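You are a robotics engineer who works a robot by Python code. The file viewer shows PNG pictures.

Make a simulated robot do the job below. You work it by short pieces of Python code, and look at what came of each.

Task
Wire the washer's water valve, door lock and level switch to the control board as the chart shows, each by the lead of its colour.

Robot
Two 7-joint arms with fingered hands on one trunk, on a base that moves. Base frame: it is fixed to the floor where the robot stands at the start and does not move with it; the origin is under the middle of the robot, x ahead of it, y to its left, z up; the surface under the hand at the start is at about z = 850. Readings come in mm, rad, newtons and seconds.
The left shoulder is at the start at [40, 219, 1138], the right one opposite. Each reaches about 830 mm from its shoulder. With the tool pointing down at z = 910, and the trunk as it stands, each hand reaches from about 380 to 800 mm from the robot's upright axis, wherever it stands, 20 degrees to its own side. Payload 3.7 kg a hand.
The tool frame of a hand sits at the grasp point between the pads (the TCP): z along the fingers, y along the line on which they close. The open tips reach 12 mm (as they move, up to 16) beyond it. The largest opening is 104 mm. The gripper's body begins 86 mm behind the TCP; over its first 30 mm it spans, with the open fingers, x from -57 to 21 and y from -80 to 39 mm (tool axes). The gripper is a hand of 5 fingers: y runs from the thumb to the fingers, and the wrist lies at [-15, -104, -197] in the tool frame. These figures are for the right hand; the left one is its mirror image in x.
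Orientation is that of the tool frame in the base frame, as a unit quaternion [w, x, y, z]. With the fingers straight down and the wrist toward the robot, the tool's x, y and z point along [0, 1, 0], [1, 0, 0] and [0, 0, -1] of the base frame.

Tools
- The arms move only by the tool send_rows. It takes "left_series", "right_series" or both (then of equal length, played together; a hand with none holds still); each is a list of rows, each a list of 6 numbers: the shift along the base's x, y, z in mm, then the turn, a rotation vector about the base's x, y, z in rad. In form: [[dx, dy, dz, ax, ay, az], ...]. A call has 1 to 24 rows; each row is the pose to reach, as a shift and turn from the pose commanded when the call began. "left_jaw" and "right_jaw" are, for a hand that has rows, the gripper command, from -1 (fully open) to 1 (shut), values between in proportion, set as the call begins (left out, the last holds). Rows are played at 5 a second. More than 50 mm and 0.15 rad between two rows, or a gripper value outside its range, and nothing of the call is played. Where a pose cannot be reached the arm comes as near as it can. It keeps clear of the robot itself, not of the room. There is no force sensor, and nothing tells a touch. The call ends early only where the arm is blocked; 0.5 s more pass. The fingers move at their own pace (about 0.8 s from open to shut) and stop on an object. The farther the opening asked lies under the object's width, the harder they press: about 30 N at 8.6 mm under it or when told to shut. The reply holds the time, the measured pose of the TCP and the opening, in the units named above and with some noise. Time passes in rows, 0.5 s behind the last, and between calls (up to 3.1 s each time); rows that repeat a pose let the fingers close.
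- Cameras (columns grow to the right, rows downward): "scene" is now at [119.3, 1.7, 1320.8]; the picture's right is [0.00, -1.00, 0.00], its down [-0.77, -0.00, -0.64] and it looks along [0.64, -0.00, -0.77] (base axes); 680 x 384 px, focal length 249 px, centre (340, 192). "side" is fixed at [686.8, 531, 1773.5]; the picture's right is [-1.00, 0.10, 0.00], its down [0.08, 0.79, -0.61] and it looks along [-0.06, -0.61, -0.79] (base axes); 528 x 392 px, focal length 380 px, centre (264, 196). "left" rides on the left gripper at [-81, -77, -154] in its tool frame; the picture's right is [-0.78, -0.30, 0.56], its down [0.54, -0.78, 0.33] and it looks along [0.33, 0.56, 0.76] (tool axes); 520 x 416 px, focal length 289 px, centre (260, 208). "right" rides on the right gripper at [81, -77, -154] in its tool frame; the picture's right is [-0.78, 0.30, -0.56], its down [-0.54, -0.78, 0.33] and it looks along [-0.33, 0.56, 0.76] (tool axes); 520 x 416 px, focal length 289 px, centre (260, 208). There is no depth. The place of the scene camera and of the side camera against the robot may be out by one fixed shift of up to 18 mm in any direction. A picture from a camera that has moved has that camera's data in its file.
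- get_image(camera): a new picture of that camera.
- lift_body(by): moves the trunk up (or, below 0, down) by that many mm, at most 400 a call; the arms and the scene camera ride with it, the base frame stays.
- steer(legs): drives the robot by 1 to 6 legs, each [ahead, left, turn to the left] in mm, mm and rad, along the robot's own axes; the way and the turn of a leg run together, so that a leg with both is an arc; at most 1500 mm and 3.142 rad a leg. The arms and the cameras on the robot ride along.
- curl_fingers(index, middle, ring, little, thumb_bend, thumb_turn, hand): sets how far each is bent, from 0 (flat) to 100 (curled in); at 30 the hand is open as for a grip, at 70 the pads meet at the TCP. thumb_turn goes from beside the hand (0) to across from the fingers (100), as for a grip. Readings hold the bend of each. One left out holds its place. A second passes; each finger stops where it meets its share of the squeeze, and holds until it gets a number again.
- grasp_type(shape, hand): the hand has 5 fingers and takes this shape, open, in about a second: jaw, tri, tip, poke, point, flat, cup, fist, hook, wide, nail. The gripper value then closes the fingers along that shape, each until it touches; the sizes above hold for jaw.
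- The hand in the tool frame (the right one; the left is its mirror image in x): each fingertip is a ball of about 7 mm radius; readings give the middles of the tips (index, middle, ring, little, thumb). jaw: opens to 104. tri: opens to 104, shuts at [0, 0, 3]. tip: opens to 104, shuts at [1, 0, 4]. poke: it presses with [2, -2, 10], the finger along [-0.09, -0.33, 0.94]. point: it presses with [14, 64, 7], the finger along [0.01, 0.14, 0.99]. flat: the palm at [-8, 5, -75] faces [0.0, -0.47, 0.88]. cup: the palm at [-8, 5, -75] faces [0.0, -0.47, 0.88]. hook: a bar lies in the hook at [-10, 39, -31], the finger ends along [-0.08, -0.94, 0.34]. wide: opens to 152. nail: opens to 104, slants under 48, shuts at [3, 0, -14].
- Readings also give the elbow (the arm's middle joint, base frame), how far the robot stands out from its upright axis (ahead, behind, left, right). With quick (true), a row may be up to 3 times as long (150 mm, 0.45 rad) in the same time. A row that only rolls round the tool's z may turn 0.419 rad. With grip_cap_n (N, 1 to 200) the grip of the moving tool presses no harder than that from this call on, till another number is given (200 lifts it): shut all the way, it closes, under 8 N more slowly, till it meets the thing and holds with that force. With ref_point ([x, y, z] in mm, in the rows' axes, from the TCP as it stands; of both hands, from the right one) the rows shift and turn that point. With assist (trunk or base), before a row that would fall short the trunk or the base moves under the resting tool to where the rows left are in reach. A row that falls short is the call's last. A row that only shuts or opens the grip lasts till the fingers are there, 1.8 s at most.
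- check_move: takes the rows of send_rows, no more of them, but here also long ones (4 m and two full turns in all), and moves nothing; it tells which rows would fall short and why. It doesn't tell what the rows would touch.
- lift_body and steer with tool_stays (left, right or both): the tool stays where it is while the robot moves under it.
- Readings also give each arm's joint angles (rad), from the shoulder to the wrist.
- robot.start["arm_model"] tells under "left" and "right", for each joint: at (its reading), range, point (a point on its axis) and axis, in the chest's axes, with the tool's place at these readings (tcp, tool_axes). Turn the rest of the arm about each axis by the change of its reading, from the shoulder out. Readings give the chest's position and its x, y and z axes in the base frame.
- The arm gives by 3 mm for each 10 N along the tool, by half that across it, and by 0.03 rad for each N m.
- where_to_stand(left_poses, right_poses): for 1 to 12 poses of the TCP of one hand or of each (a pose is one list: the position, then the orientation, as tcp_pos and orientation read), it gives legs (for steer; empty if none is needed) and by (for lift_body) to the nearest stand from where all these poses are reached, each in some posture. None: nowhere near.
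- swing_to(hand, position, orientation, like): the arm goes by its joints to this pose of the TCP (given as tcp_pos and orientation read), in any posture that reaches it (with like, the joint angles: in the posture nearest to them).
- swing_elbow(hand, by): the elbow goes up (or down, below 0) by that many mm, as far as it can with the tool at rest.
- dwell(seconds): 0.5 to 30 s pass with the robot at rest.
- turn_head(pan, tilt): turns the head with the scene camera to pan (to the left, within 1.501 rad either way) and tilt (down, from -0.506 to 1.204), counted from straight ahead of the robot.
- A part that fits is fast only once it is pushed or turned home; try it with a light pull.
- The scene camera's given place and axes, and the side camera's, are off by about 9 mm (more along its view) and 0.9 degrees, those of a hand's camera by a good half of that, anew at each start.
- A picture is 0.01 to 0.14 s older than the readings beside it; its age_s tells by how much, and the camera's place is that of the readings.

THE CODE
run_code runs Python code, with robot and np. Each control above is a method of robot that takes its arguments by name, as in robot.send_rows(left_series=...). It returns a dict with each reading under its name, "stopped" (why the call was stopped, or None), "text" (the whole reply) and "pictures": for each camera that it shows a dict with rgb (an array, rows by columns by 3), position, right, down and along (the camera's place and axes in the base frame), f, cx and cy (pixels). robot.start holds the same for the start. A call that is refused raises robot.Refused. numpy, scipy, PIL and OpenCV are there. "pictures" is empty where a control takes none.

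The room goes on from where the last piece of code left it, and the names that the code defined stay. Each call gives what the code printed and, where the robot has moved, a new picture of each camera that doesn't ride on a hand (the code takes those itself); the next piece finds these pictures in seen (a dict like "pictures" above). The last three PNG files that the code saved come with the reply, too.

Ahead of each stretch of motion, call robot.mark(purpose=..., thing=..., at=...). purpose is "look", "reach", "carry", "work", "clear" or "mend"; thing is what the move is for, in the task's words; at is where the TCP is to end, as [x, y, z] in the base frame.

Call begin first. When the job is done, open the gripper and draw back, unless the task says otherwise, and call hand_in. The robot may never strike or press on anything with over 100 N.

Request:
begin()

```text
The code runs in /workdir/runs/start0.
clock: 0.0
left_tcp_pos: [420.4, 325.3, 1146.2]
left_orientation: [0.001, 0.707, 0.707, 0.0]
left_gripper_width: 103.7
left_shape: jaw
left_bend: [30.0, 30.0, 30.0, 30.0, 30.0, 97.0]
left_fingertips: [[-6.4, 58.3, 2.6], [10.9, 58.4, 4.0], [28.5, 60.4, -0.3], [42.4, 57.1, -19.3], [0.3, -59.3, 1.8]]
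left_joint angles: [-0.117, 2.04, 0.567, 1.997, 1.784, -1.211, 0.682]
left_elbow: [75.3, 496.6, 1288.5]
right_tcp_pos: [579.7, -83.1, 1138.9]
right_orientation: [-0.001, 0.707, 0.707, -0.001]
right_gripper_width: 103.7
right_shape: jaw
right_bend: [30.0, 30.0, 30.0, 30.0, 30.0, 97.0]
right_fingertips: [[6.2, 57.9, 2.7], [-11.0, 59.3, 4.1], [-28.3, 59.0, -0.7], [-42.9, 57.2, -18.6], [0.5, -59.3, 1.9]]
right_joint angles: [1.681, 0.344, -1.054, 1.407, -2.128, 1.765, -2.269]
right_elbow: [342.0, -310.6, 1183.5]
trunk travel left (down, up): [-375.0, 96.0]
robot x, y, heading: [-3.2, 0.4, -0.001]
stands out: [655.0, 359.0, 577.0, 386.0]
chest position: [2.1, 1.8, 1136.9]
chest axes: [[1.0, 0.0, -0.0018], [0.0, 1.0, -0.0012], [0.0018, 0.0012, 1.0]]
head pan, tilt: [0.0, 0.871]
at 0 s; pictures: scene, side
```

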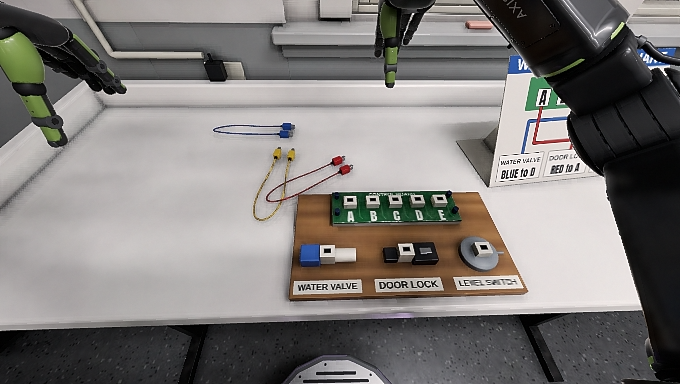

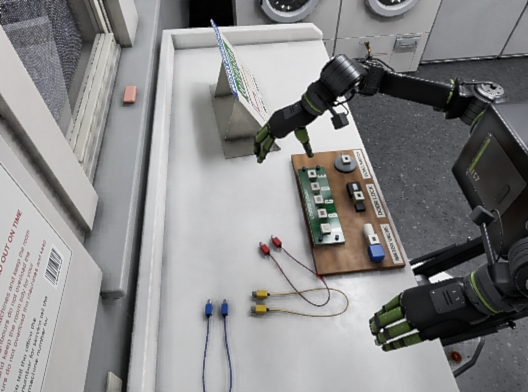

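```python
from PIL import Image
import json
print(robot.start.keys())
print(robot.start['arm_model'])
def save(p,name,s=2,crop=None):
    im=Image.fromarray(np.asarray(p['rgb']).astype('uint8'))
    if crop: im=im.crop(crop)
    im=im.resize((int(im.width*s),int(im.height*s)),Image.LANCZOS); im.save(name)
P={}
for c in ['scene','side','left','right']:
    r=robot.get_image(camera=c); P[c]=r['pictures'][c]
    print(c,{k:v for k,v in P[c].items() if k!='rgb'})
save(P['scene'],'scene.png',2.5)
save(P['left'],'left.png',2)
save(P['right'],'right.png',2)
```

```text
dict_keys(['stopped', 'text', 'clock', 'left_tcp_pos', 'left_orientation', 'left_gripper_width', 'left_shape', 'left_bend', 'left_fingertips', 'left_joint angles', 'left_elbow', 'right_tcp_pos', 'right_orientation', 'right_gripper_width', 'right_shape', 'right_bend', 'right_fingertips', 'right_joint angles', 'right_elbow', 'trunk travel left (down, up)', 'robot x, y, heading', 'stands out', 'chest position', 'chest axes', 'head pan, tilt', 'pictures', 'arm_model'])
{'left': {'at': [-0.11711, 2.03977, 0.56688, 1.99735, 1.78408, -1.21213, 0.68295], 'range': [[-1.15192, 2.96706], [-0.40143, 2.56563], [-2.56563, 2.56563], [0.03491, 2.51327], [-2.86234, 2.86234], [-2.00713, 2.00713], [-3.00197, 3.00197]], 'point': [[37.9, 149.2, 0.8], [37.9, 217.7, 0.9], [42.9, 302.6, 43.8], [72.3, 495.6, 151.3], [154.8, 454.6, 177.4], [312.4, 337.0, 209.0], [345.6, 337.1, 165.1]], 'axis': [[0.0, -1.0, -0.0012], [0.9934, 0.0001, -0.115], [-0.052, -0.8915, -0.45], [0.4469, 0.3822, -0.8088], [-0.7915, 0.5902, -0.1584], [-0.502, -0.7758, -0.3823], [-0.6042, -0.0017, 0.7968]], 'slides': [False, False, False, False, False, False, False], 'tcp': [417.4, 322.4, 12.0], 'tool_axes': [[-0.0011, 1.0, 0.0013], [1.0, 0.0011, 0.003], [0.003, 0.0013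, -1.0]]}, 'right': {'at': [1.68128, 0.34383, -1.05348, 1.40604, -2.12756, 1.76505, -2.2684], 'range': [[-1.15192, 2.96706], [-0.40143, 2.56563], [-2.56563, 2.56563], [0.03491, 2.51327], [-2.86234, 2.86234], [-2.00713, 2.00713], [-3.00197, 3.00197]], 'point': [[37.9, -152.0, 0.5], [37.9, -220.6, 0.4], [127.0, -252.6, 10.4], [339.4, -311.2, 44.2], [393.3, -250.1, 94.7], [470.1, -100.6, 201.4], [503.3, -100.5, 157.5]], 'axis': [[0.0, -1.0, -0.0012], [0.1121, 0.0012, -0.9937], [0.9355, -0.3373, 0.1051], [-0.2631, -0.4667, 0.8444], [0.386, 0.7512, 0.5354], [-0.6116, 0.6429, -0.4611], [0.6031, 0.0016, -0.7977]], 'slides': [False, False, False, False, False, False, False], 'tcp': [574.9, -85.2, 4.3], 'tool_axes': [[-0.0003, 1.0, 0.0017], [1.0, 0.0003, 0.0016], [0.0016, 0.0017, -1.0]]}}
scene {'position': array([ 119.3,    1.7, 1320.8]), 'right': array([ 5.0e-04, -1.0e+00,  1.2e-03]), 'down': array([-0.7666, -0.0012, -0.6422]), 'along': array([ 6.422e-01, -6.000e-04, -7.666e-01]), 'f': 248.9, 'cx': 340.0, 'cy': 192.0, 'age_s': 0.029}
side {'position': array([ 686.8,  531. , 1773.5]), 'right': array([-0.9952,  0.0977,  0.    ]), 'down': array([ 0.0774,  0.7884, -0.6103]), 'along': array([-0.0596, -0.6074, -0.7922]), 'f': 380.0, 'cx': 264.0, 'cy': 196.0, 'age_s': 0.036}
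left {'position': array([ 345. ,  244.8, 1299.5]), 'right': array([-0.2963, -0.7769, -0.5556]), 'down': array([-0.7779,  0.5338, -0.3316]), 'along': array([ 0.5541,  0.3339, -0.7625]), 'f': 289.3, 'cx': 260.0, 'cy': 208.0, 'age_s': 0.023}
right {'position': array([ 502.6,   -1.7, 1293. ]), 'right': array([ 0.297 , -0.7749,  0.5579]), 'down': array([-0.7768, -0.5358, -0.3307]), 'along': array([ 0.5552, -0.3352, -0.7612]), 'f': 289.3, 'cx': 260.0, 'cy': 208.0, 'age_s': 0.042}
at 0 s; pictures: scene.png, left.png, right.png
```

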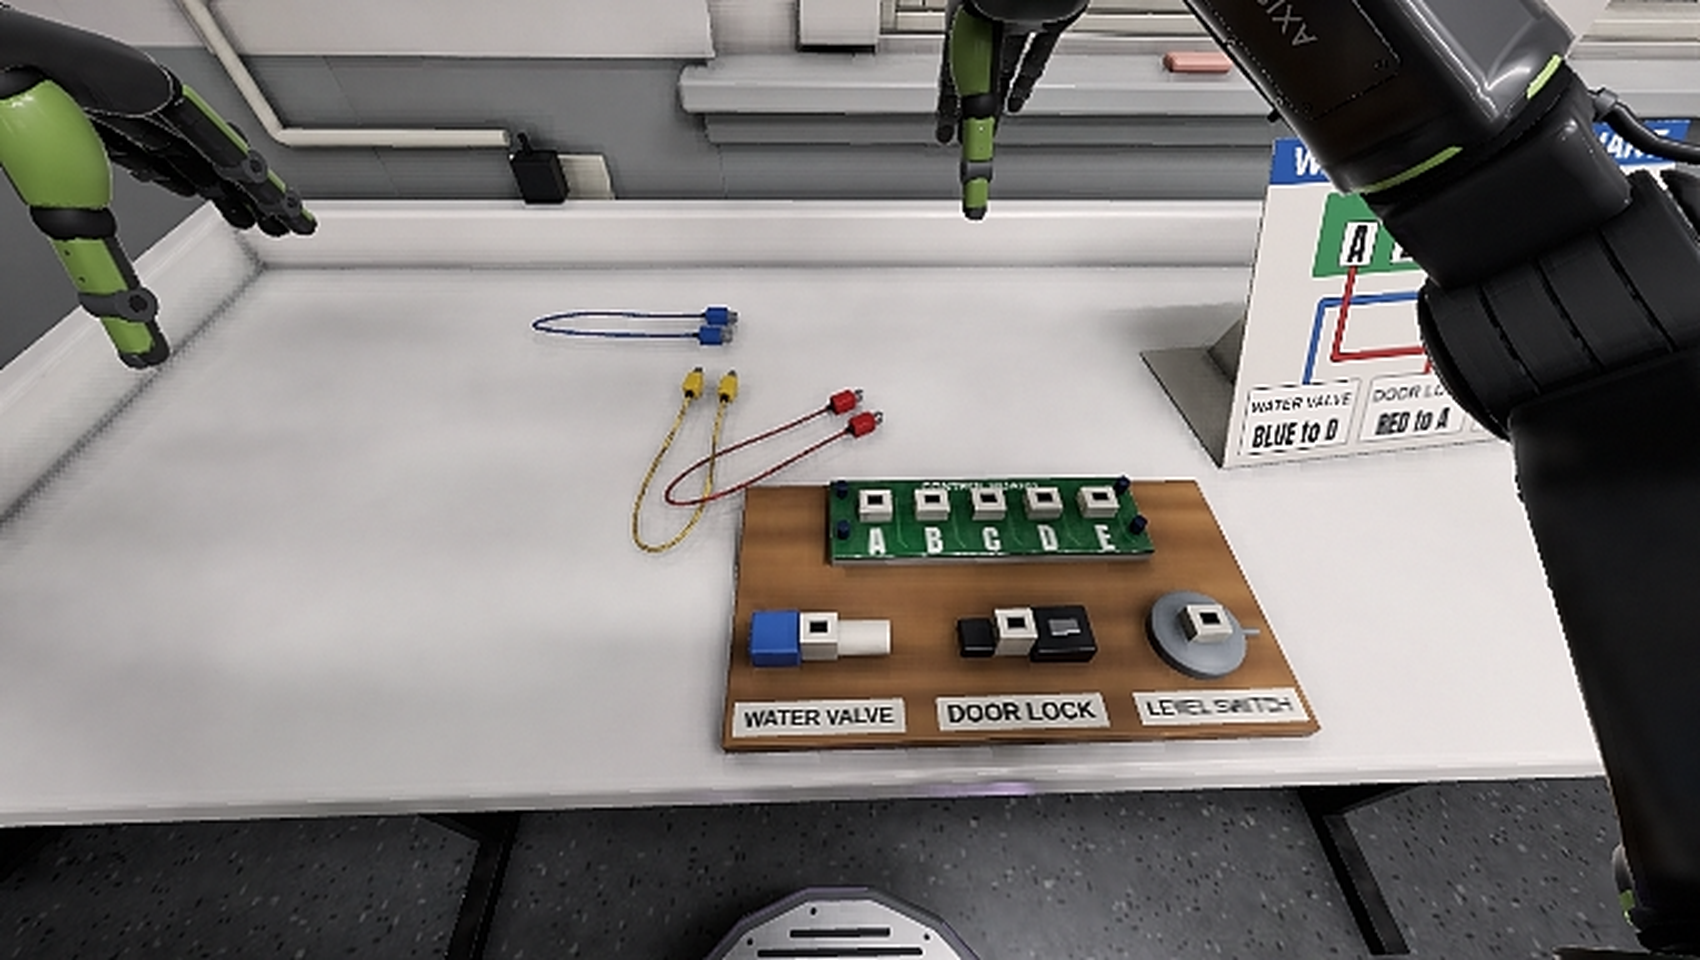

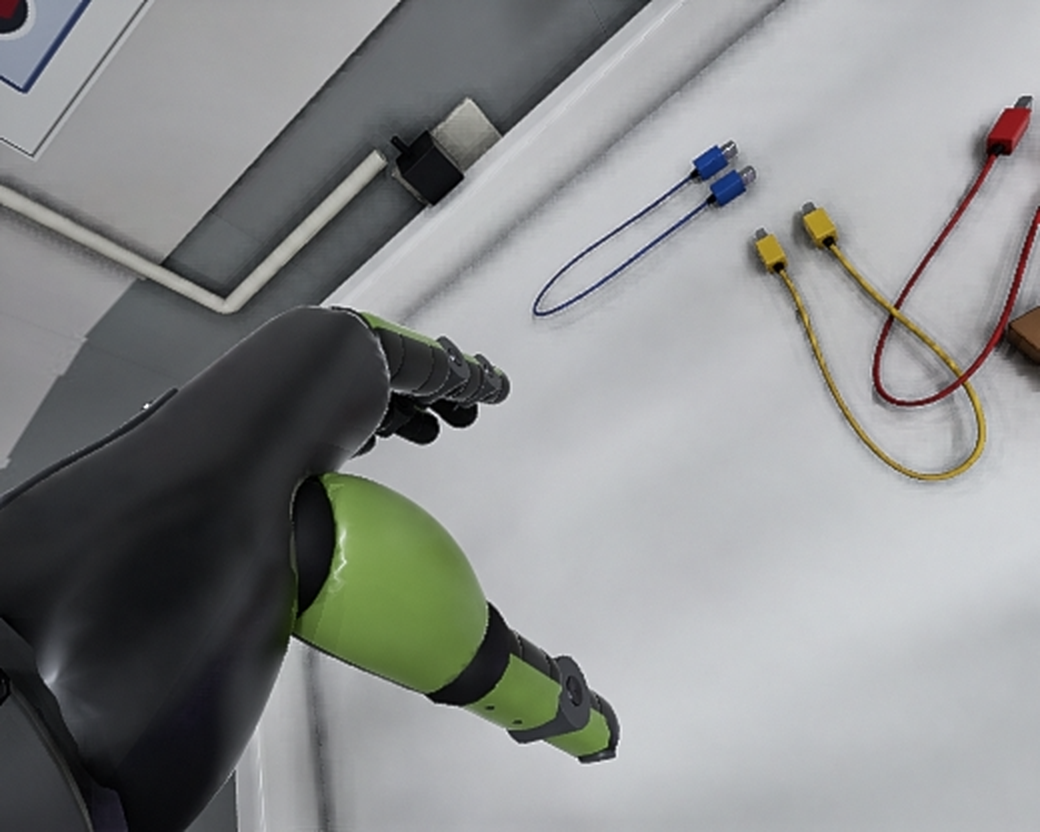

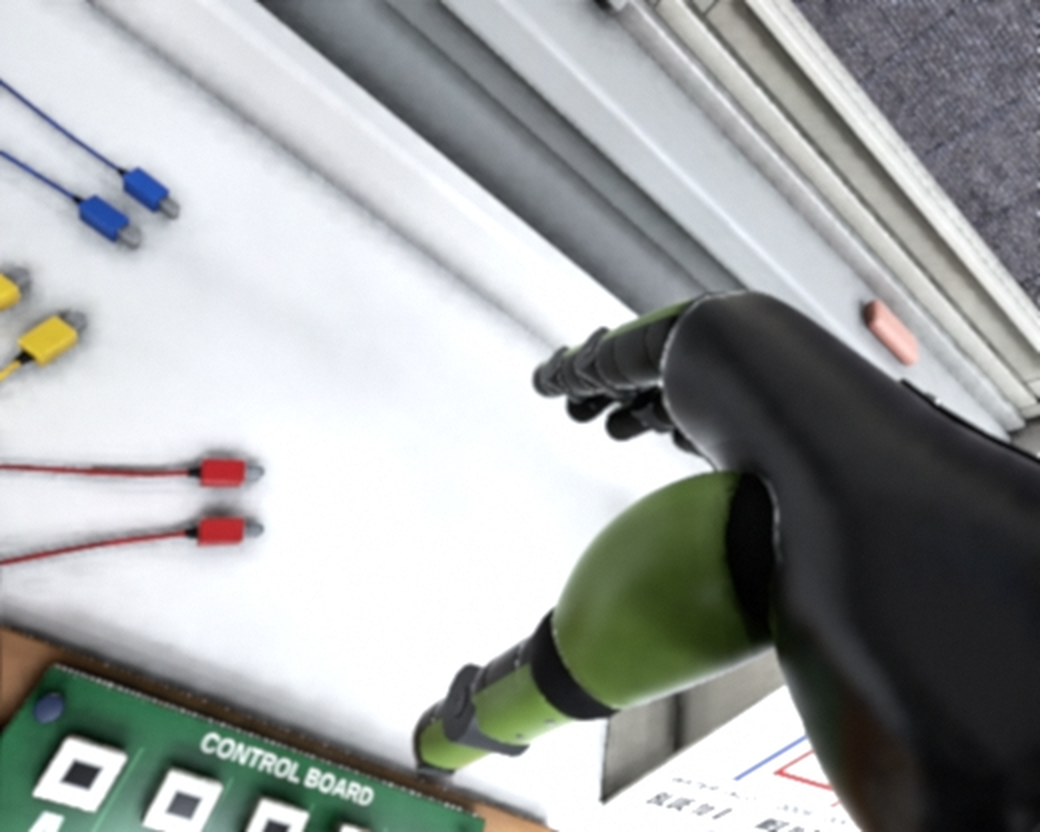

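```python
def multi(cam,n=6):
    acc=[];
    for i in range(n):
        p=robot.get_image(camera=cam)['pictures'][cam]; acc.append(p['rgb'].astype(float))
    p=dict(p); p['rgb']=np.mean(acc,0); return p
for c in ['scene','side','left','right']: P[c]=multi(c)
P0=dict(P)
save(P['side'],'side.png',3)
save(P['scene'],'scene.png',6,(270,170,540,310))
save(P['left'],'left.png',7,(330,30,520,160))
```

```text
at 0 s; pictures: side.png, scene.png, left.png
```

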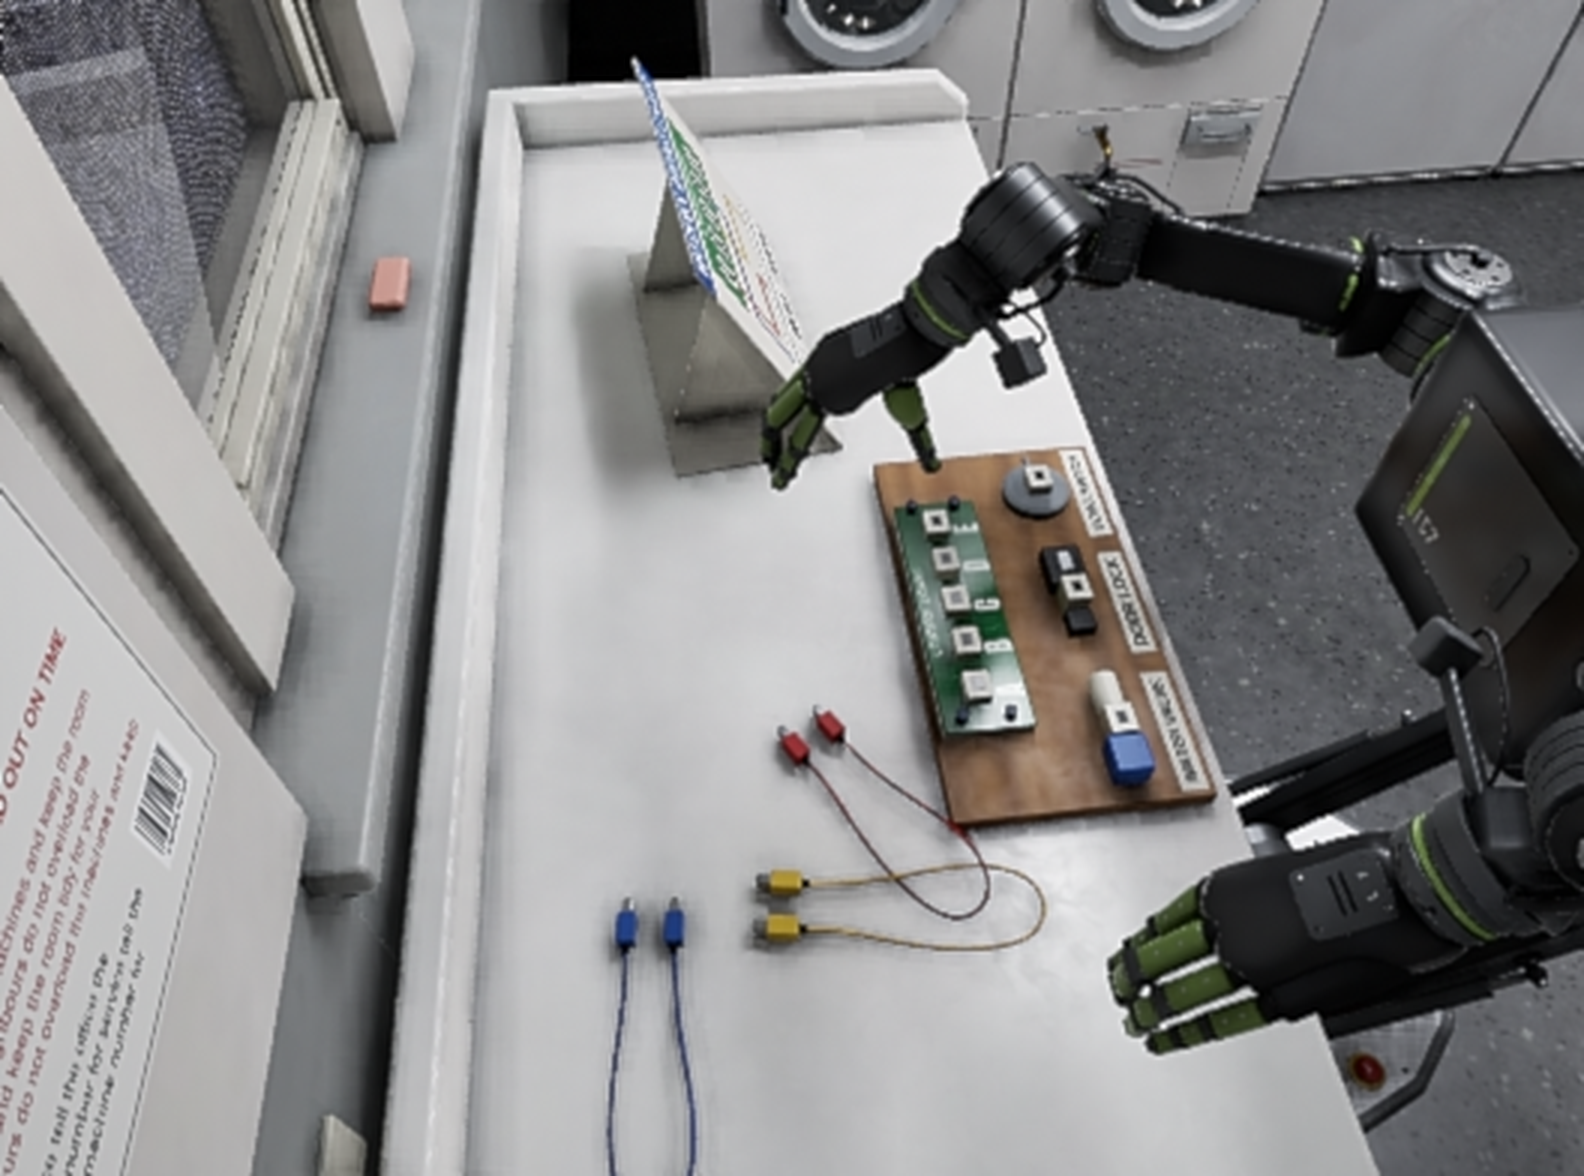

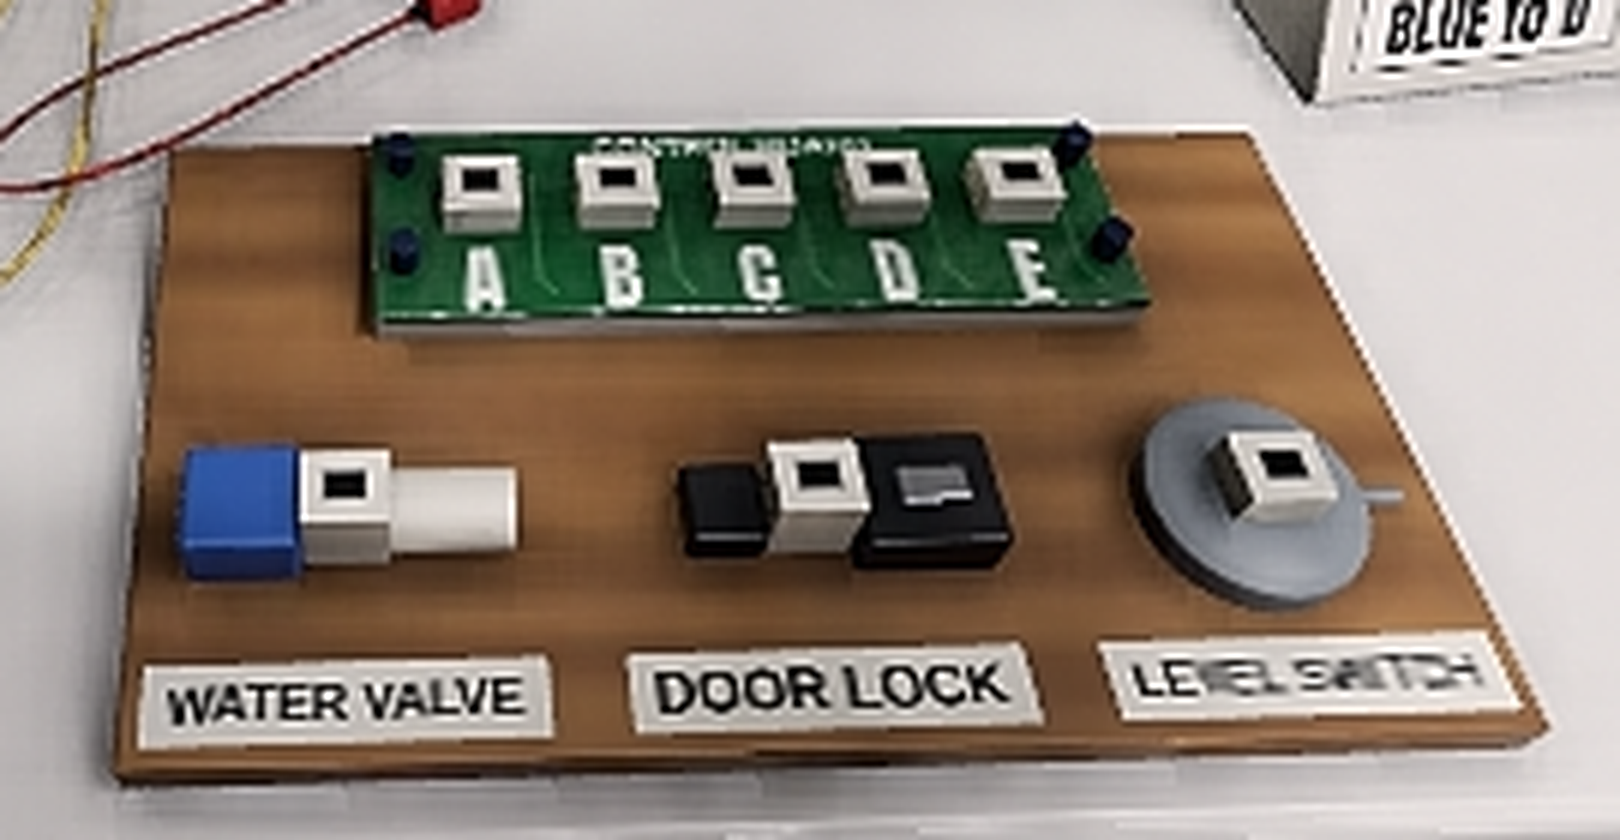

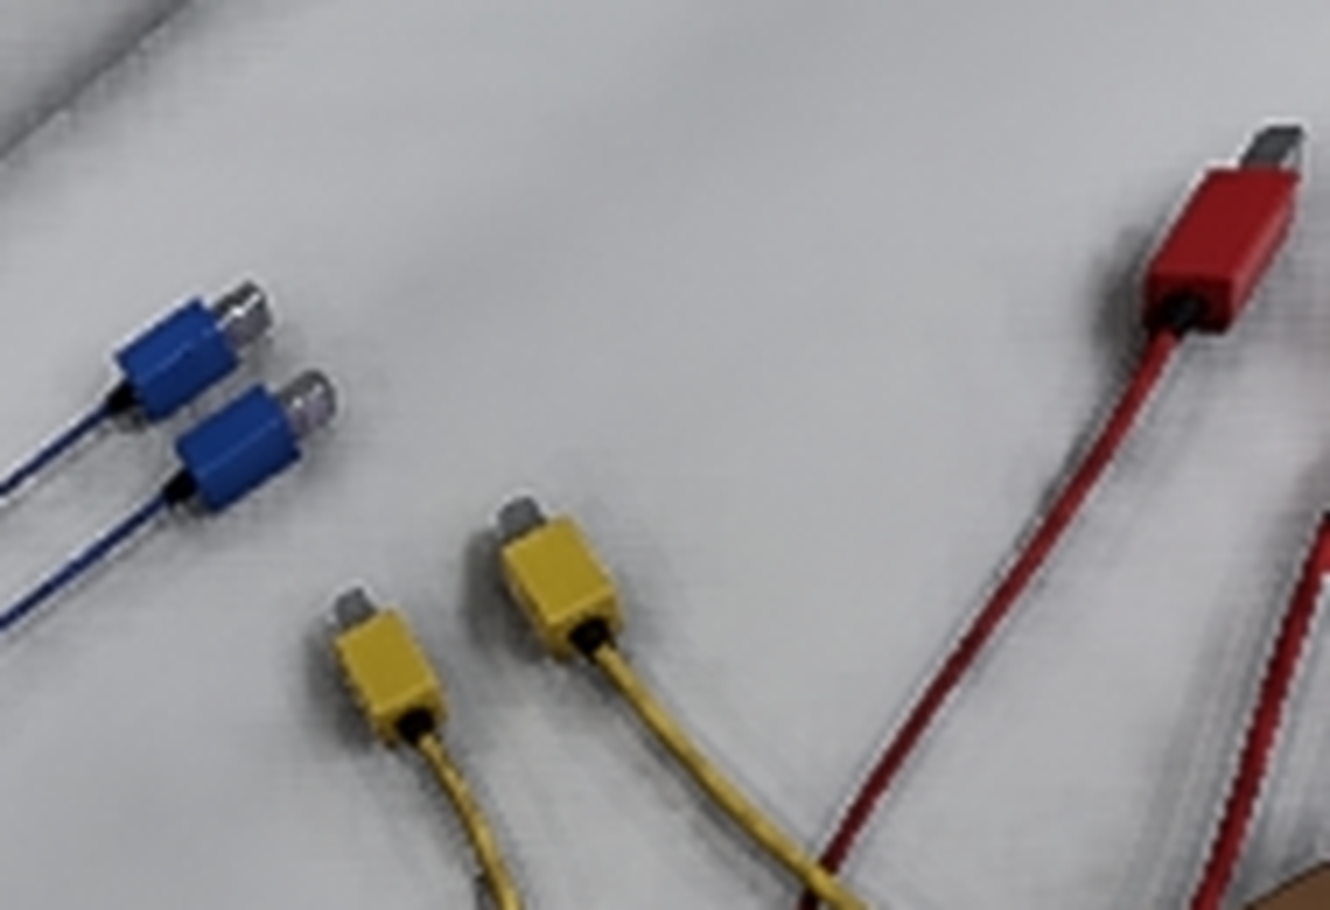

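```python
from PIL import ImageDraw
def zoom(p,name,crop,s=8,step=10,pts=None,gamma=1.0,ret=False):
    a=np.clip(np.asarray(p['rgb'],float),0,255)
    a=255*(a/255)**gamma
    im=Image.fromarray(a.astype('uint8')).crop(crop)
    im=im.resize((int(im.width*s),int(im.height*s)),Image.BICUBIC)
    d=ImageDraw.Draw(im)
    x0,y0,x1,y1=crop
    # continuous coords: pixel i covers [i,i+1)
    for x in range((x0//step+1)*step,x1,step):
        d.line([((x-x0)*s,0),((x-x0)*s,8)],fill=(255,0,255)); d.text(((x-x0)*s+2,8),str(x),fill=(255,0,255))
    for y in range((y0//step+1)*step,y1,step):
        d.line([(0,(y-y0)*s),(8,(y-y0)*s)],fill=(255,0,255)); d.text((10,(y-y0)*s-5),str(y),fill=(255,0,255))
    if pts is not None:
        for q in pts:
            u,v=(q[0]-x0)*s,(q[1]-y0)*s
            d.line([(u-4,v),(u+4,v)],fill=(0,255,255)); d.line([(u,v-4),(u,v+4)],fill=(0,255,255))
    if ret: return im
    im.save(name)
zoom(P['left'],'a.png',(400,120,520,250),8)
zoom(P['right'],'b.png',(0,70,150,290),6)
zoom(P['side'],'c.png',(190,220,360,330),9)
```

```text
at 0 s; pictures: a.png, b.png, c.png
```

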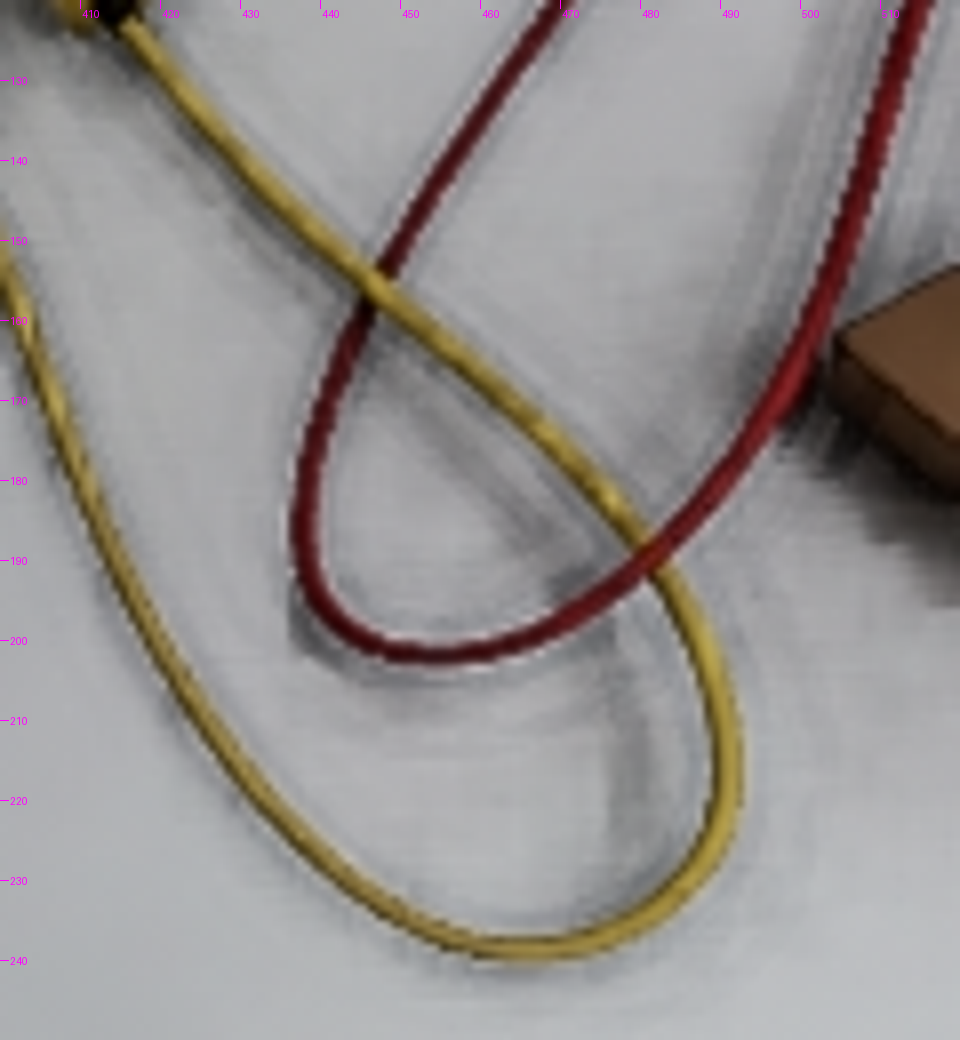

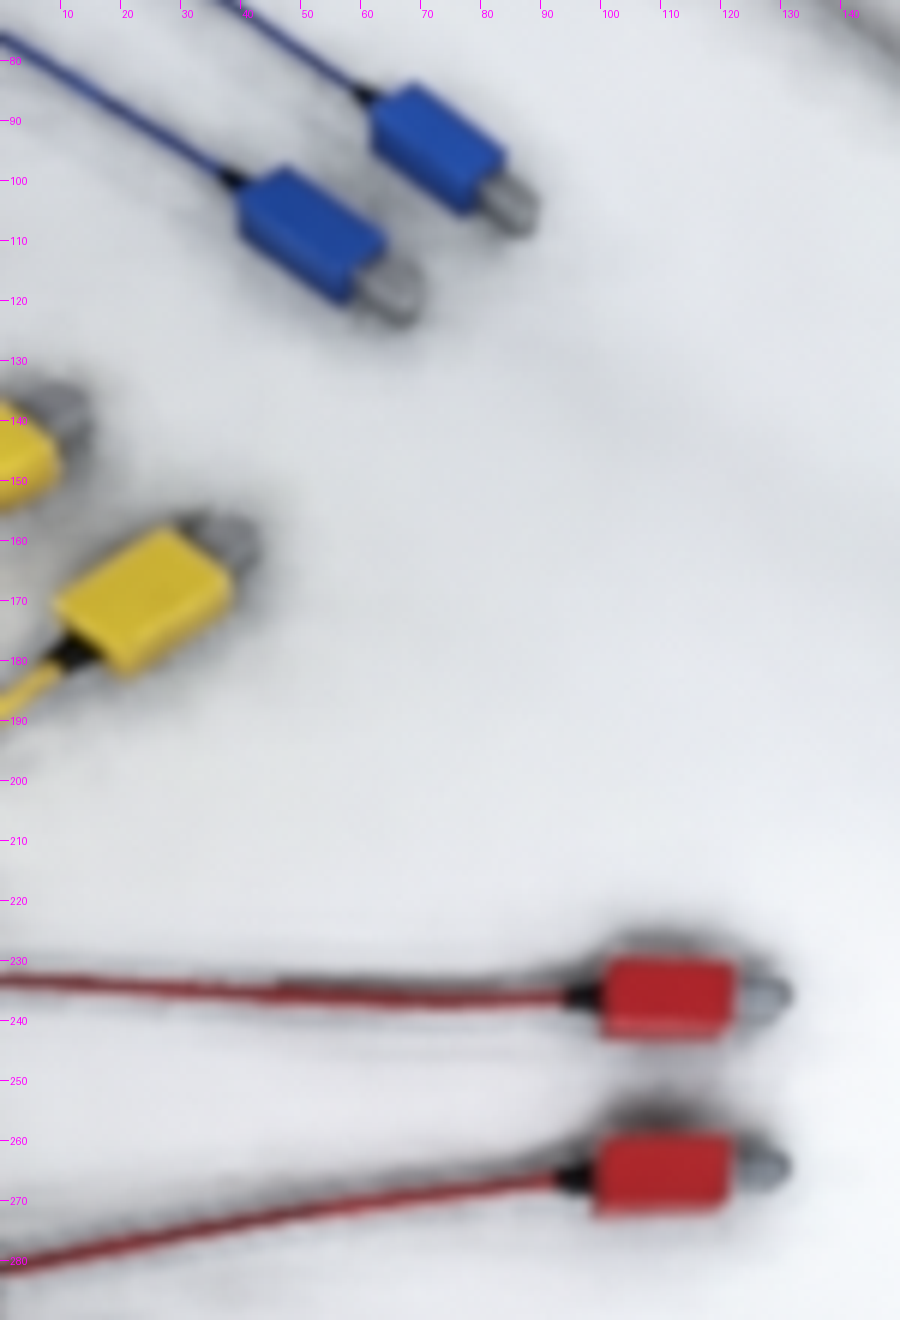

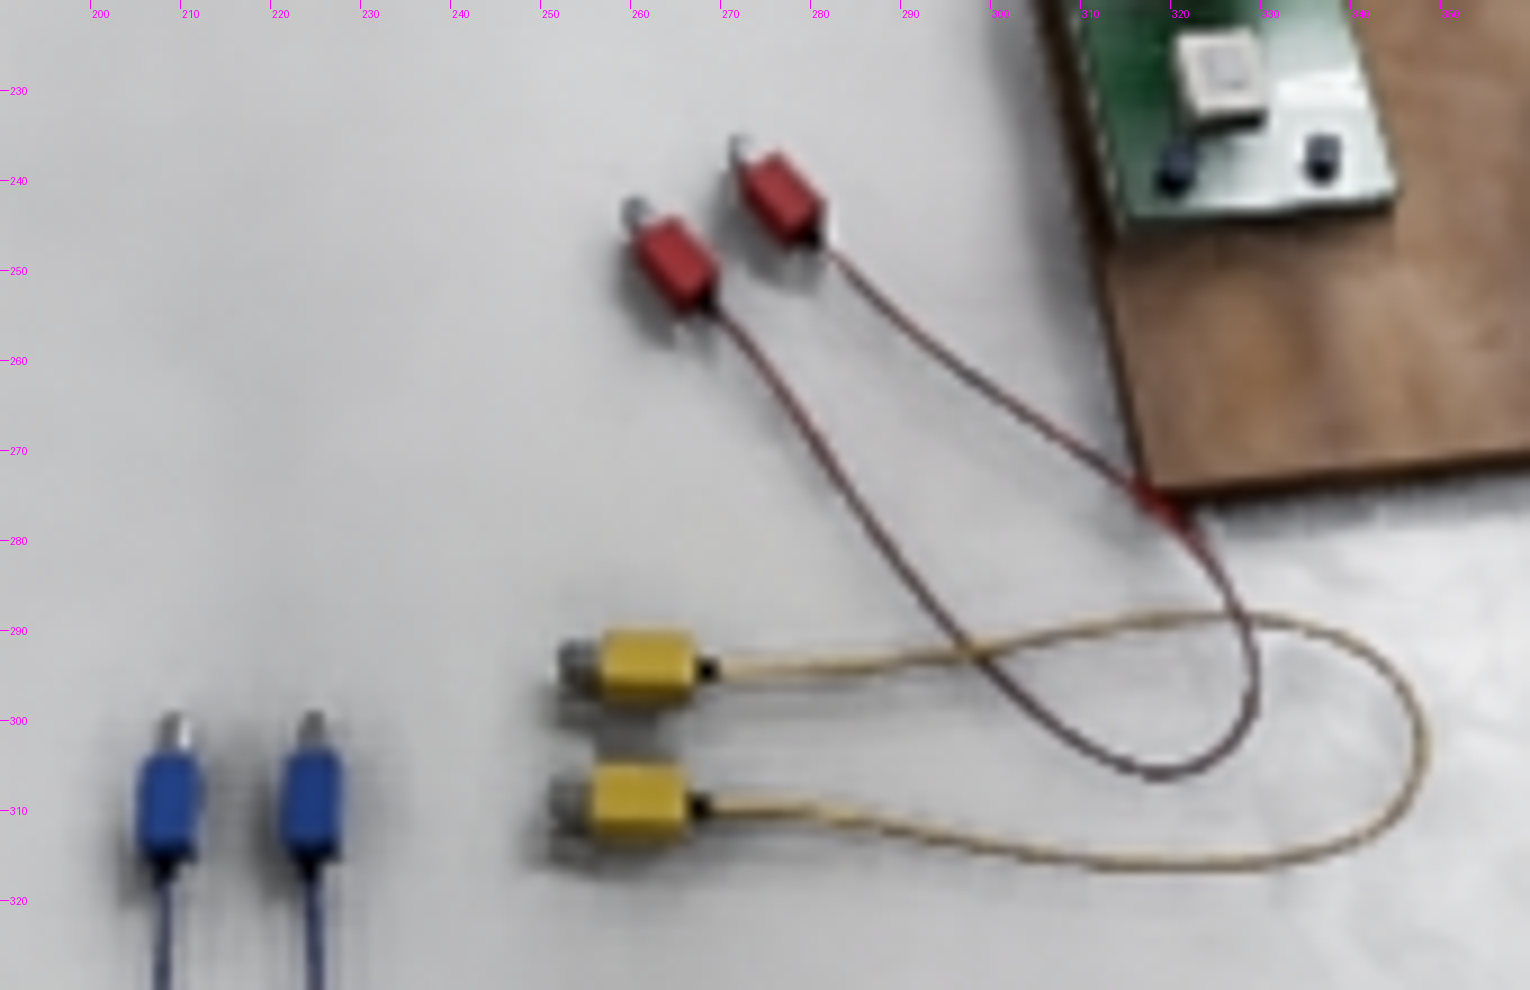

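```python
zoom(P['side'],'a.png',(280,140,420,280),8)
zoom(P['right'],'b.png',(0,300,290,416),5)
zoom(P['scene'],'c.png',(240,110,380,190),10)
```

```text
at 0 s; pictures: a.png, b.png, c.png
```

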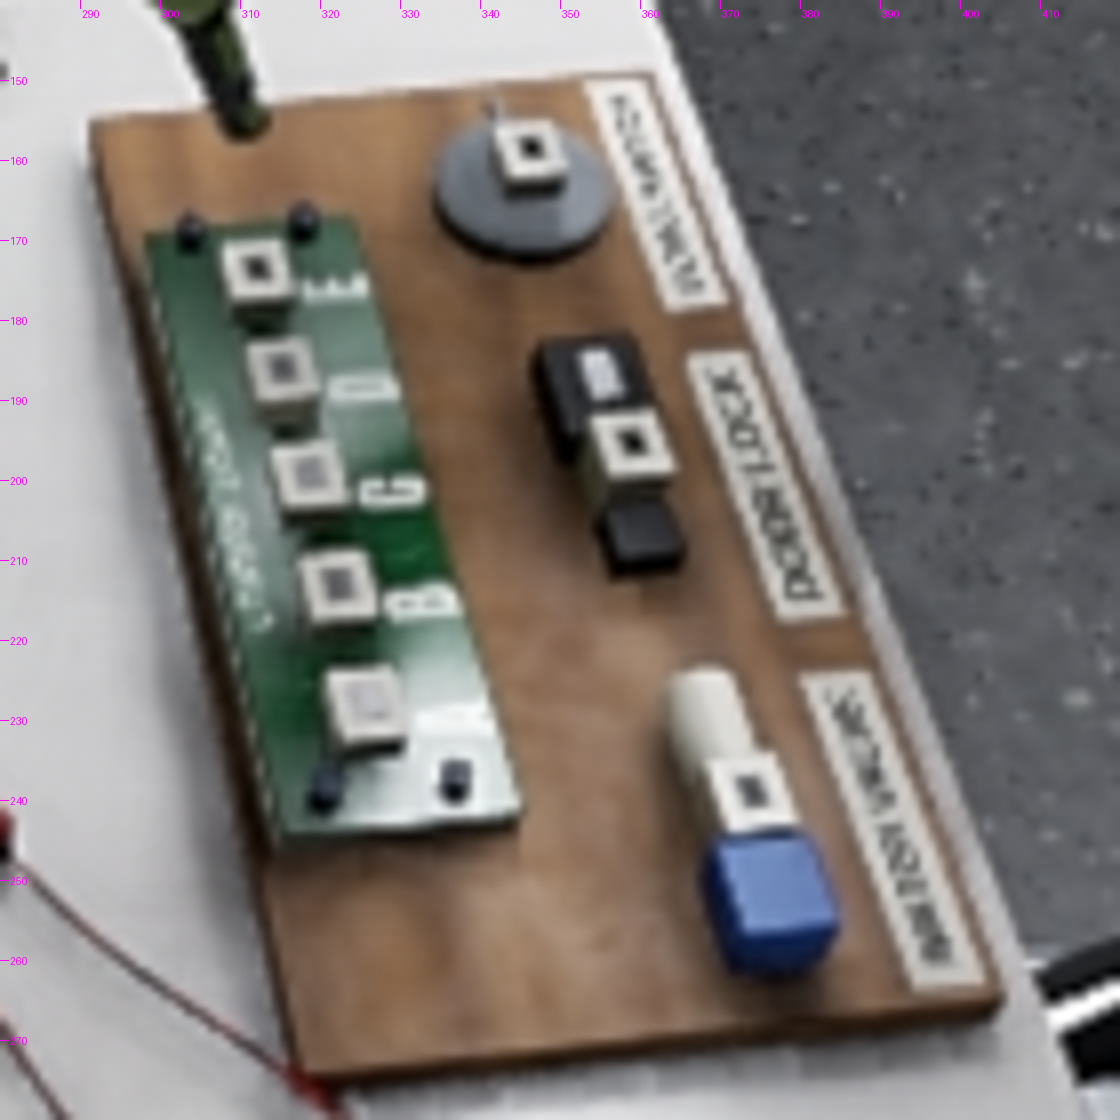

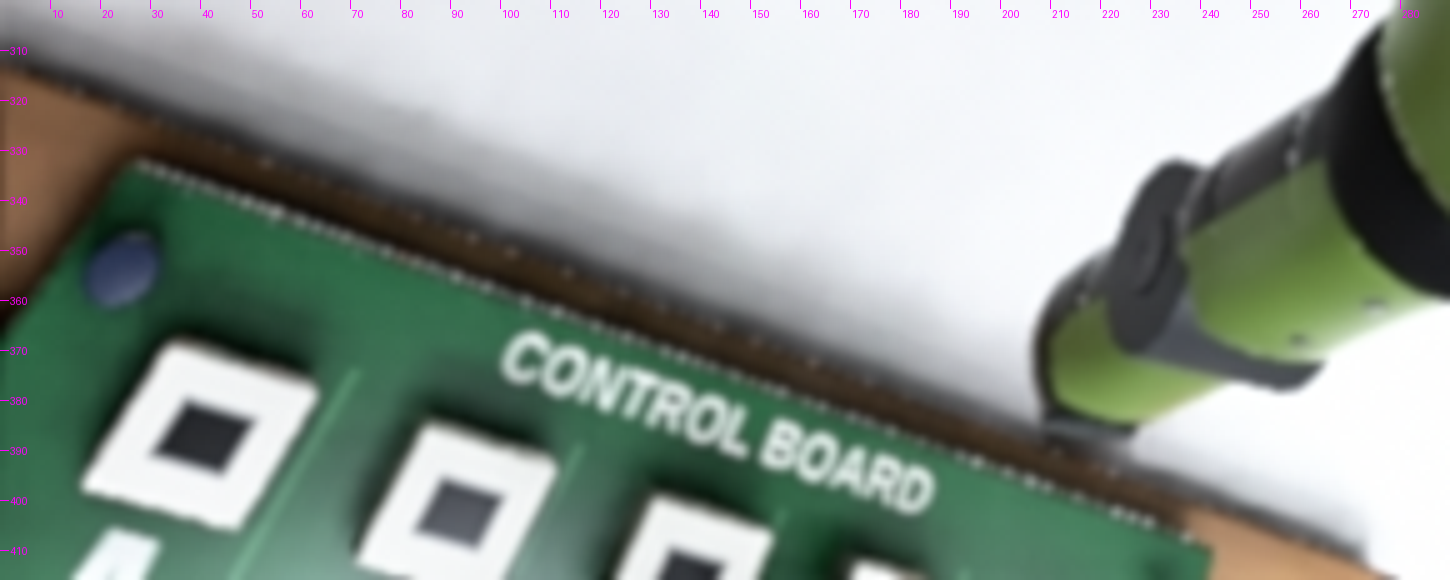

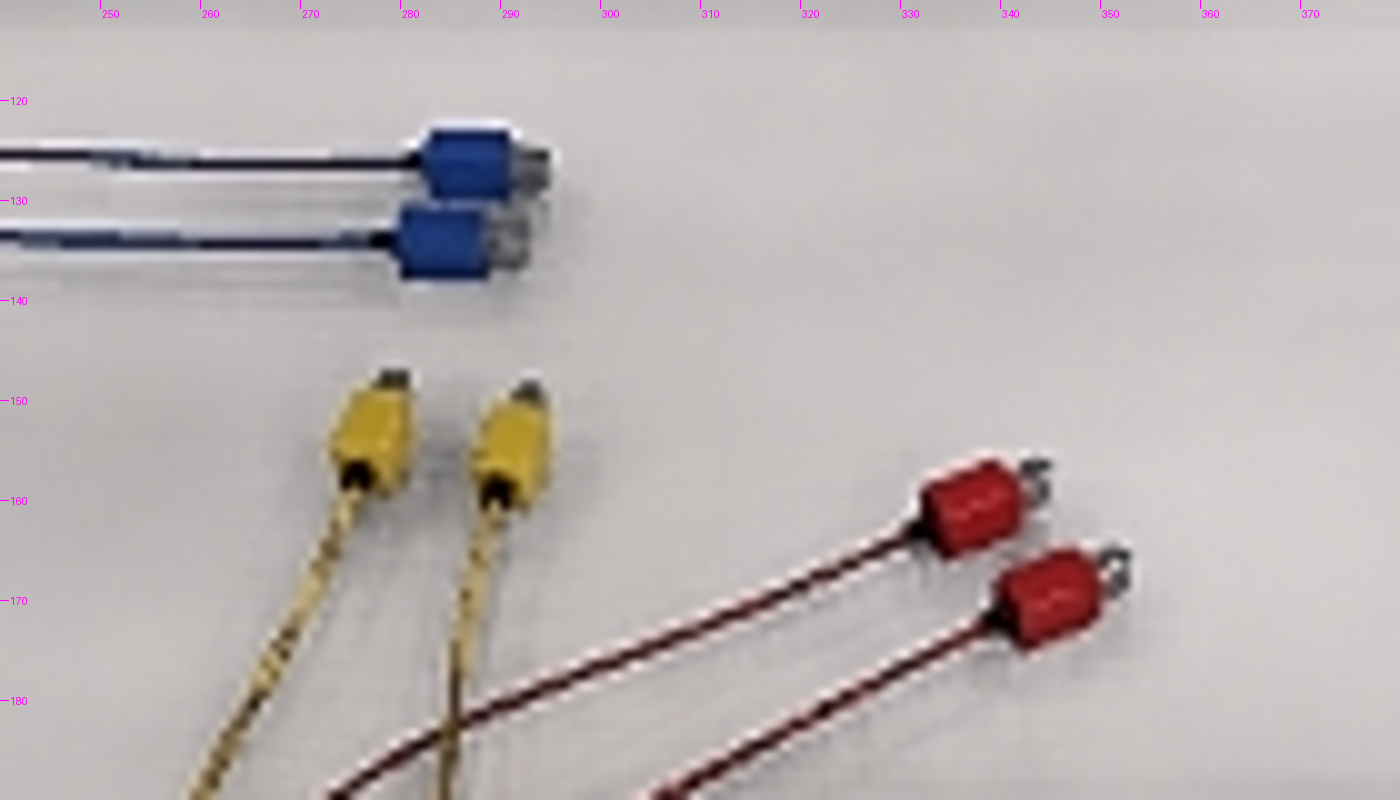

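```python
import cv2
from scipy.spatial.transform import Rotation as Rot
from scipy.optimize import least_squares
from scipy import ndimage as ndi
np.set_printoptions(precision=2,suppress=True,linewidth=150)
def blobs(p,col,minA=15):
    a=np.asarray(p['rgb'],float); r,g,b=a[...,0],a[...,1],a[...,2]; s=r+g+b+1
    m={'r':(r-np.maximum(g,b))/s>0.2,'b':(b-np.maximum(r,g))/s>0.12,'y':((np.minimum(r,g)-b)/s>0.17)&(g>0.72*r)&(r>g)}[col]
    m=ndi.binary_opening(m,np.ones((4,4)))
    l,n=ndi.label(m); out=[]
    for i in range(1,n+1):
        yy,xx=np.nonzero(l==i)
        if len(xx)>=minA: out.append((round(xx.mean()+.5,1),round(yy.mean()+.5,1),len(xx)))
    return out
for c in P0:
    for col in 'rby': print(c,col,blobs(P0[c],col))
```

```text
scene r [(np.float64(553.0), np.float64(48.0), 16), (np.float64(545.5), np.float64(51.5), 29), (np.float64(337.0), np.float64(161.1), 69), (np.float64(344.9), np.float64(169.8), 72), (np.float64(433.0), np.float64(263.0), 24)]
scene b [(np.float64(645.0), np.float64(51.0), 16), (np.float64(671.4), np.float64(52.4), 47), (np.float64(513.7), np.float64(65.6), 169), (np.float64(664.3), np.float64(62.7), 32), (np.float64(285.5), np.float64(130.5), 116), (np.float64(310.2), np.float64(255.3), 418)]
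scene y [(np.float64(277.6), np.float64(153.0), 39), (np.float64(291.2), np.float64(154.5), 38)]
side r [(np.float64(276.7), np.float64(242.8), 46), (np.float64(265.2), np.float64(249.9), 51), (np.float64(456.1), np.float64(356.8), 56)]
side b [(np.float64(378.0), np.float64(257.8), 86), (np.float64(208.7), np.float64(310.0), 70), (np.float64(224.6), np.float64(309.6), 69)]
side y [(np.float64(262.0), np.float64(294.5), 56), (np.float64(260.6), np.float64(309.5), 62)]
left r [(np.float64(3.7), np.float64(4.2), 66), (np.float64(504.4), np.float64(64.8), 300), (np.float64(496.0), np.float64(77.0), 16), (np.float64(498.8), np.float64(168.2), 52)]
left b [(np.float64(355.3), np.float64(81.6), 171), (np.float64(363.9), np.float64(94.1), 191), (np.float64(97.1), np.float64(359.7), 72)]
left y [(np.float64(409.8), np.float64(112.6), 156), (np.float64(385.1), np.float64(126.0), 135)]
right r [(np.float64(110.9), np.float64(236.3), 270), (np.float64(110.1), np.float64(265.3), 270)]
right b [(np.float64(72.3), np.float64(94.5), 282), (np.float64(51.3), np.float64(108.7), 330), (np.float64(24.3), np.float64(352.6), 70)]
right y [(np.float64(3.9), np.float64(146.6), 98), (np.float64(23.7), np.float64(170.5), 384)]
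at 0 s; pictures: none, as the robot has not moved
```

```python
def camR(p): 
    R=np.array([p['right'],p['down'],p['along']],float).T
    u,s,vt=np.linalg.svd(R); return u@vt
def q2R(q): return Rot.from_quat([q[1],q[2],q[3],q[0]]).as_matrix()
def R2q(R):
    q=Rot.from_matrix(R).as_quat(); return [float(q[3]),float(q[0]),float(q[1]),float(q[2])]
CAL={c:np.zeros(6) for c in ['scene','side','left','right']}  # offsets in camera's own frame
def cam(p,c,cal=None):
    cal=CAL[c] if cal is None else cal
    R=camR(p); return np.array(p['position'])+R@cal[:3], R@Rot.from_rotvec(cal[3:]).as_matrix()
def proj(p,c,X,cal=None):
    o,R=cam(p,c,cal); q=(np.asarray(X,float)-o)@R
    return np.stack([p['cx']+p['f']*q[...,0]/q[...,2],p['cy']+p['f']*q[...,1]/q[...,2]],-1)
def ray(p,c,uv):
    o,R=cam(p,c); d=R@np.array([(uv[0]-p['cx'])/p['f'],(uv[1]-p['cy'])/p['f'],1]); return o,d/np.linalg.norm(d)
def onz(p,c,uv,z):
    o,d=ray(p,c,uv); return o+d*(z-o[2])/d[2]
def tri(rays):
    A=np.zeros((3,3));b=np.zeros(3)
    for o,d in rays:
        M=np.eye(3)-np.outer(d,d);A+=M;b+=M@o
    return np.linalg.solve(A,b)
OBS=[]  # (name, cam, pic, uv, sigma)
def add(c,p,d,sig=0.5):
    pp={k:v for k,v in p.items() if k!='rgb'}
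    for n,uv in d.items(): OBS.append((n,c,pp,np.array(uv,float),sig))
add('scene',P0['scene'],dict(A=(350,199.7),B=(372.7,199.5),C=(395.3,199.2),D=(417.7,198.8),E=(439.8,198.5),WV=(327.5,250.7),DL=(406.3,248.8),LS=(483.7,247.2),
  bFL=(298.3,195),bFR=(478.5,192.2),bNL=(288.8,298.7),bNR=(528.3,290.8),R1=(337,161.1),R2=(344.9,169.8),B1=(286.7,126.4),B2=(284.3,134.2),Y1=(277.2,153.8),Y2=(291.1,155.3)))
add('side',P0['side'],dict(A=(325.9,227.9),B=(322.4,213),C=(318.8,199),D=(315.4,186),E=(312.1,173.4),WV=(374,238.9),DL=(359,195.3),LS=(346.4,158.6),
  bFL=(317.9,274.4),bFR=(291.3,155.1),bNL=(405.4,264.1),bNR=(361.9,149),R1=(265.2,249.6),R2=(276.7,242.6),B1=(208.7,309.8),B2=(224.6,309.4),Y1=(261,309.3),Y2=(262,294.3)))
add('right',P0['right'],dict(A=(40.8,387.2),B=(92,402.4),R1=(110.9,236.3),R2=(110.1,265.3),B1=(72.3,94.5),B2=(51.3,108.7),Y2=(23.7,170.5)))
add('left',P0['left'],dict(bFL=(504.7,162.2),R1=(504.4,65.3),B1=(355.3,81.6),B2=(363.9,94.1),Y1=(385.4,126.5),Y2=(410,113.5)))
S0=robot.start
for h in ['left','right']:
    R=q2R(S0[h+'_orientation']); tips=np.array(S0[h+'_tcp_pos'])+np.array(S0[h+'_fingertips'])@R.T
    print(h,tips)
    globals()['tips_'+h]=tips
def allt(c): return proj(P0[c],c,np.vstack([tips_left,tips_right]))
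zoom(P0['scene'],'a.png',(0,0,440,160),3.5,20,allt('scene'))
zoom(P0['side'],'b.png',(240,120,430,360),5,10,allt('side'))
im1=zoom(P0['left'],'',(180,150,330,400),4,10,proj(P0['left'],'left',tips_left),ret=True)
im2=zoom(P0['right'],'',(190,150,340,400),4,10,proj(P0['right'],'right',tips_right),ret=True)
def hcat(ims,name):
    W=sum(i.width for i in ims);H=max(i.height for i in ims);o=Image.new('RGB',(W,H));x=0
    for i in ims:o.paste(i,(x,0));x+=i.width
    o.save(name)
hcat([im1,im2],'c.png')
names=sorted(set(o[0] for o in OBS))
for n in names: print(n,tri([ray(o[2],o[1],o[3]) for o in OBS if o[0]==n]))
```

```text
left [[ 478.7   318.9  1143.69]
 [ 478.81  336.19 1142.27]
 [ 480.8   353.8  1146.55]
 [ 477.47  367.73 1165.52]
 [ 361.1   325.6  1144.32]]
right [[ 637.59  -76.9  1136.04]
 [ 638.99  -94.1  1134.63]
 [ 638.7  -111.4  1139.43]
 [ 636.95 -126.   1157.34]
 [ 520.39  -82.6  1137.17]]
A [459.71 -22.52 886.78]
B [460.26 -73.72 887.01]
B1 [790.36 164.95 852.12]
B2 [750.79 167.89 851.66]
C [ 461.66 -121.4   887.6 ]
D [ 462.76 -171.12  887.49]
DL [ 341.1  -124.75  886.85]
E [ 463.88 -220.85  887.66]
LS [ 344.28 -273.27  887.52]
R1 [633.08   4.88 847.87]
R2 [599.53 -14.53 842.56]
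WV [337.58  25.41 885.87]
Y1 [658.89 175.53 850.71]
Y2 [654.41 135.91 850.4 ]
bFL [501.64  98.54 857.74]
bFR [ 510.24 -337.31  853.58]
bNL [260.97  92.82 852.38]
bNR [ 271.43 -338.4   859.52]
at 0 s; pictures: a.png, b.png, c.png
```

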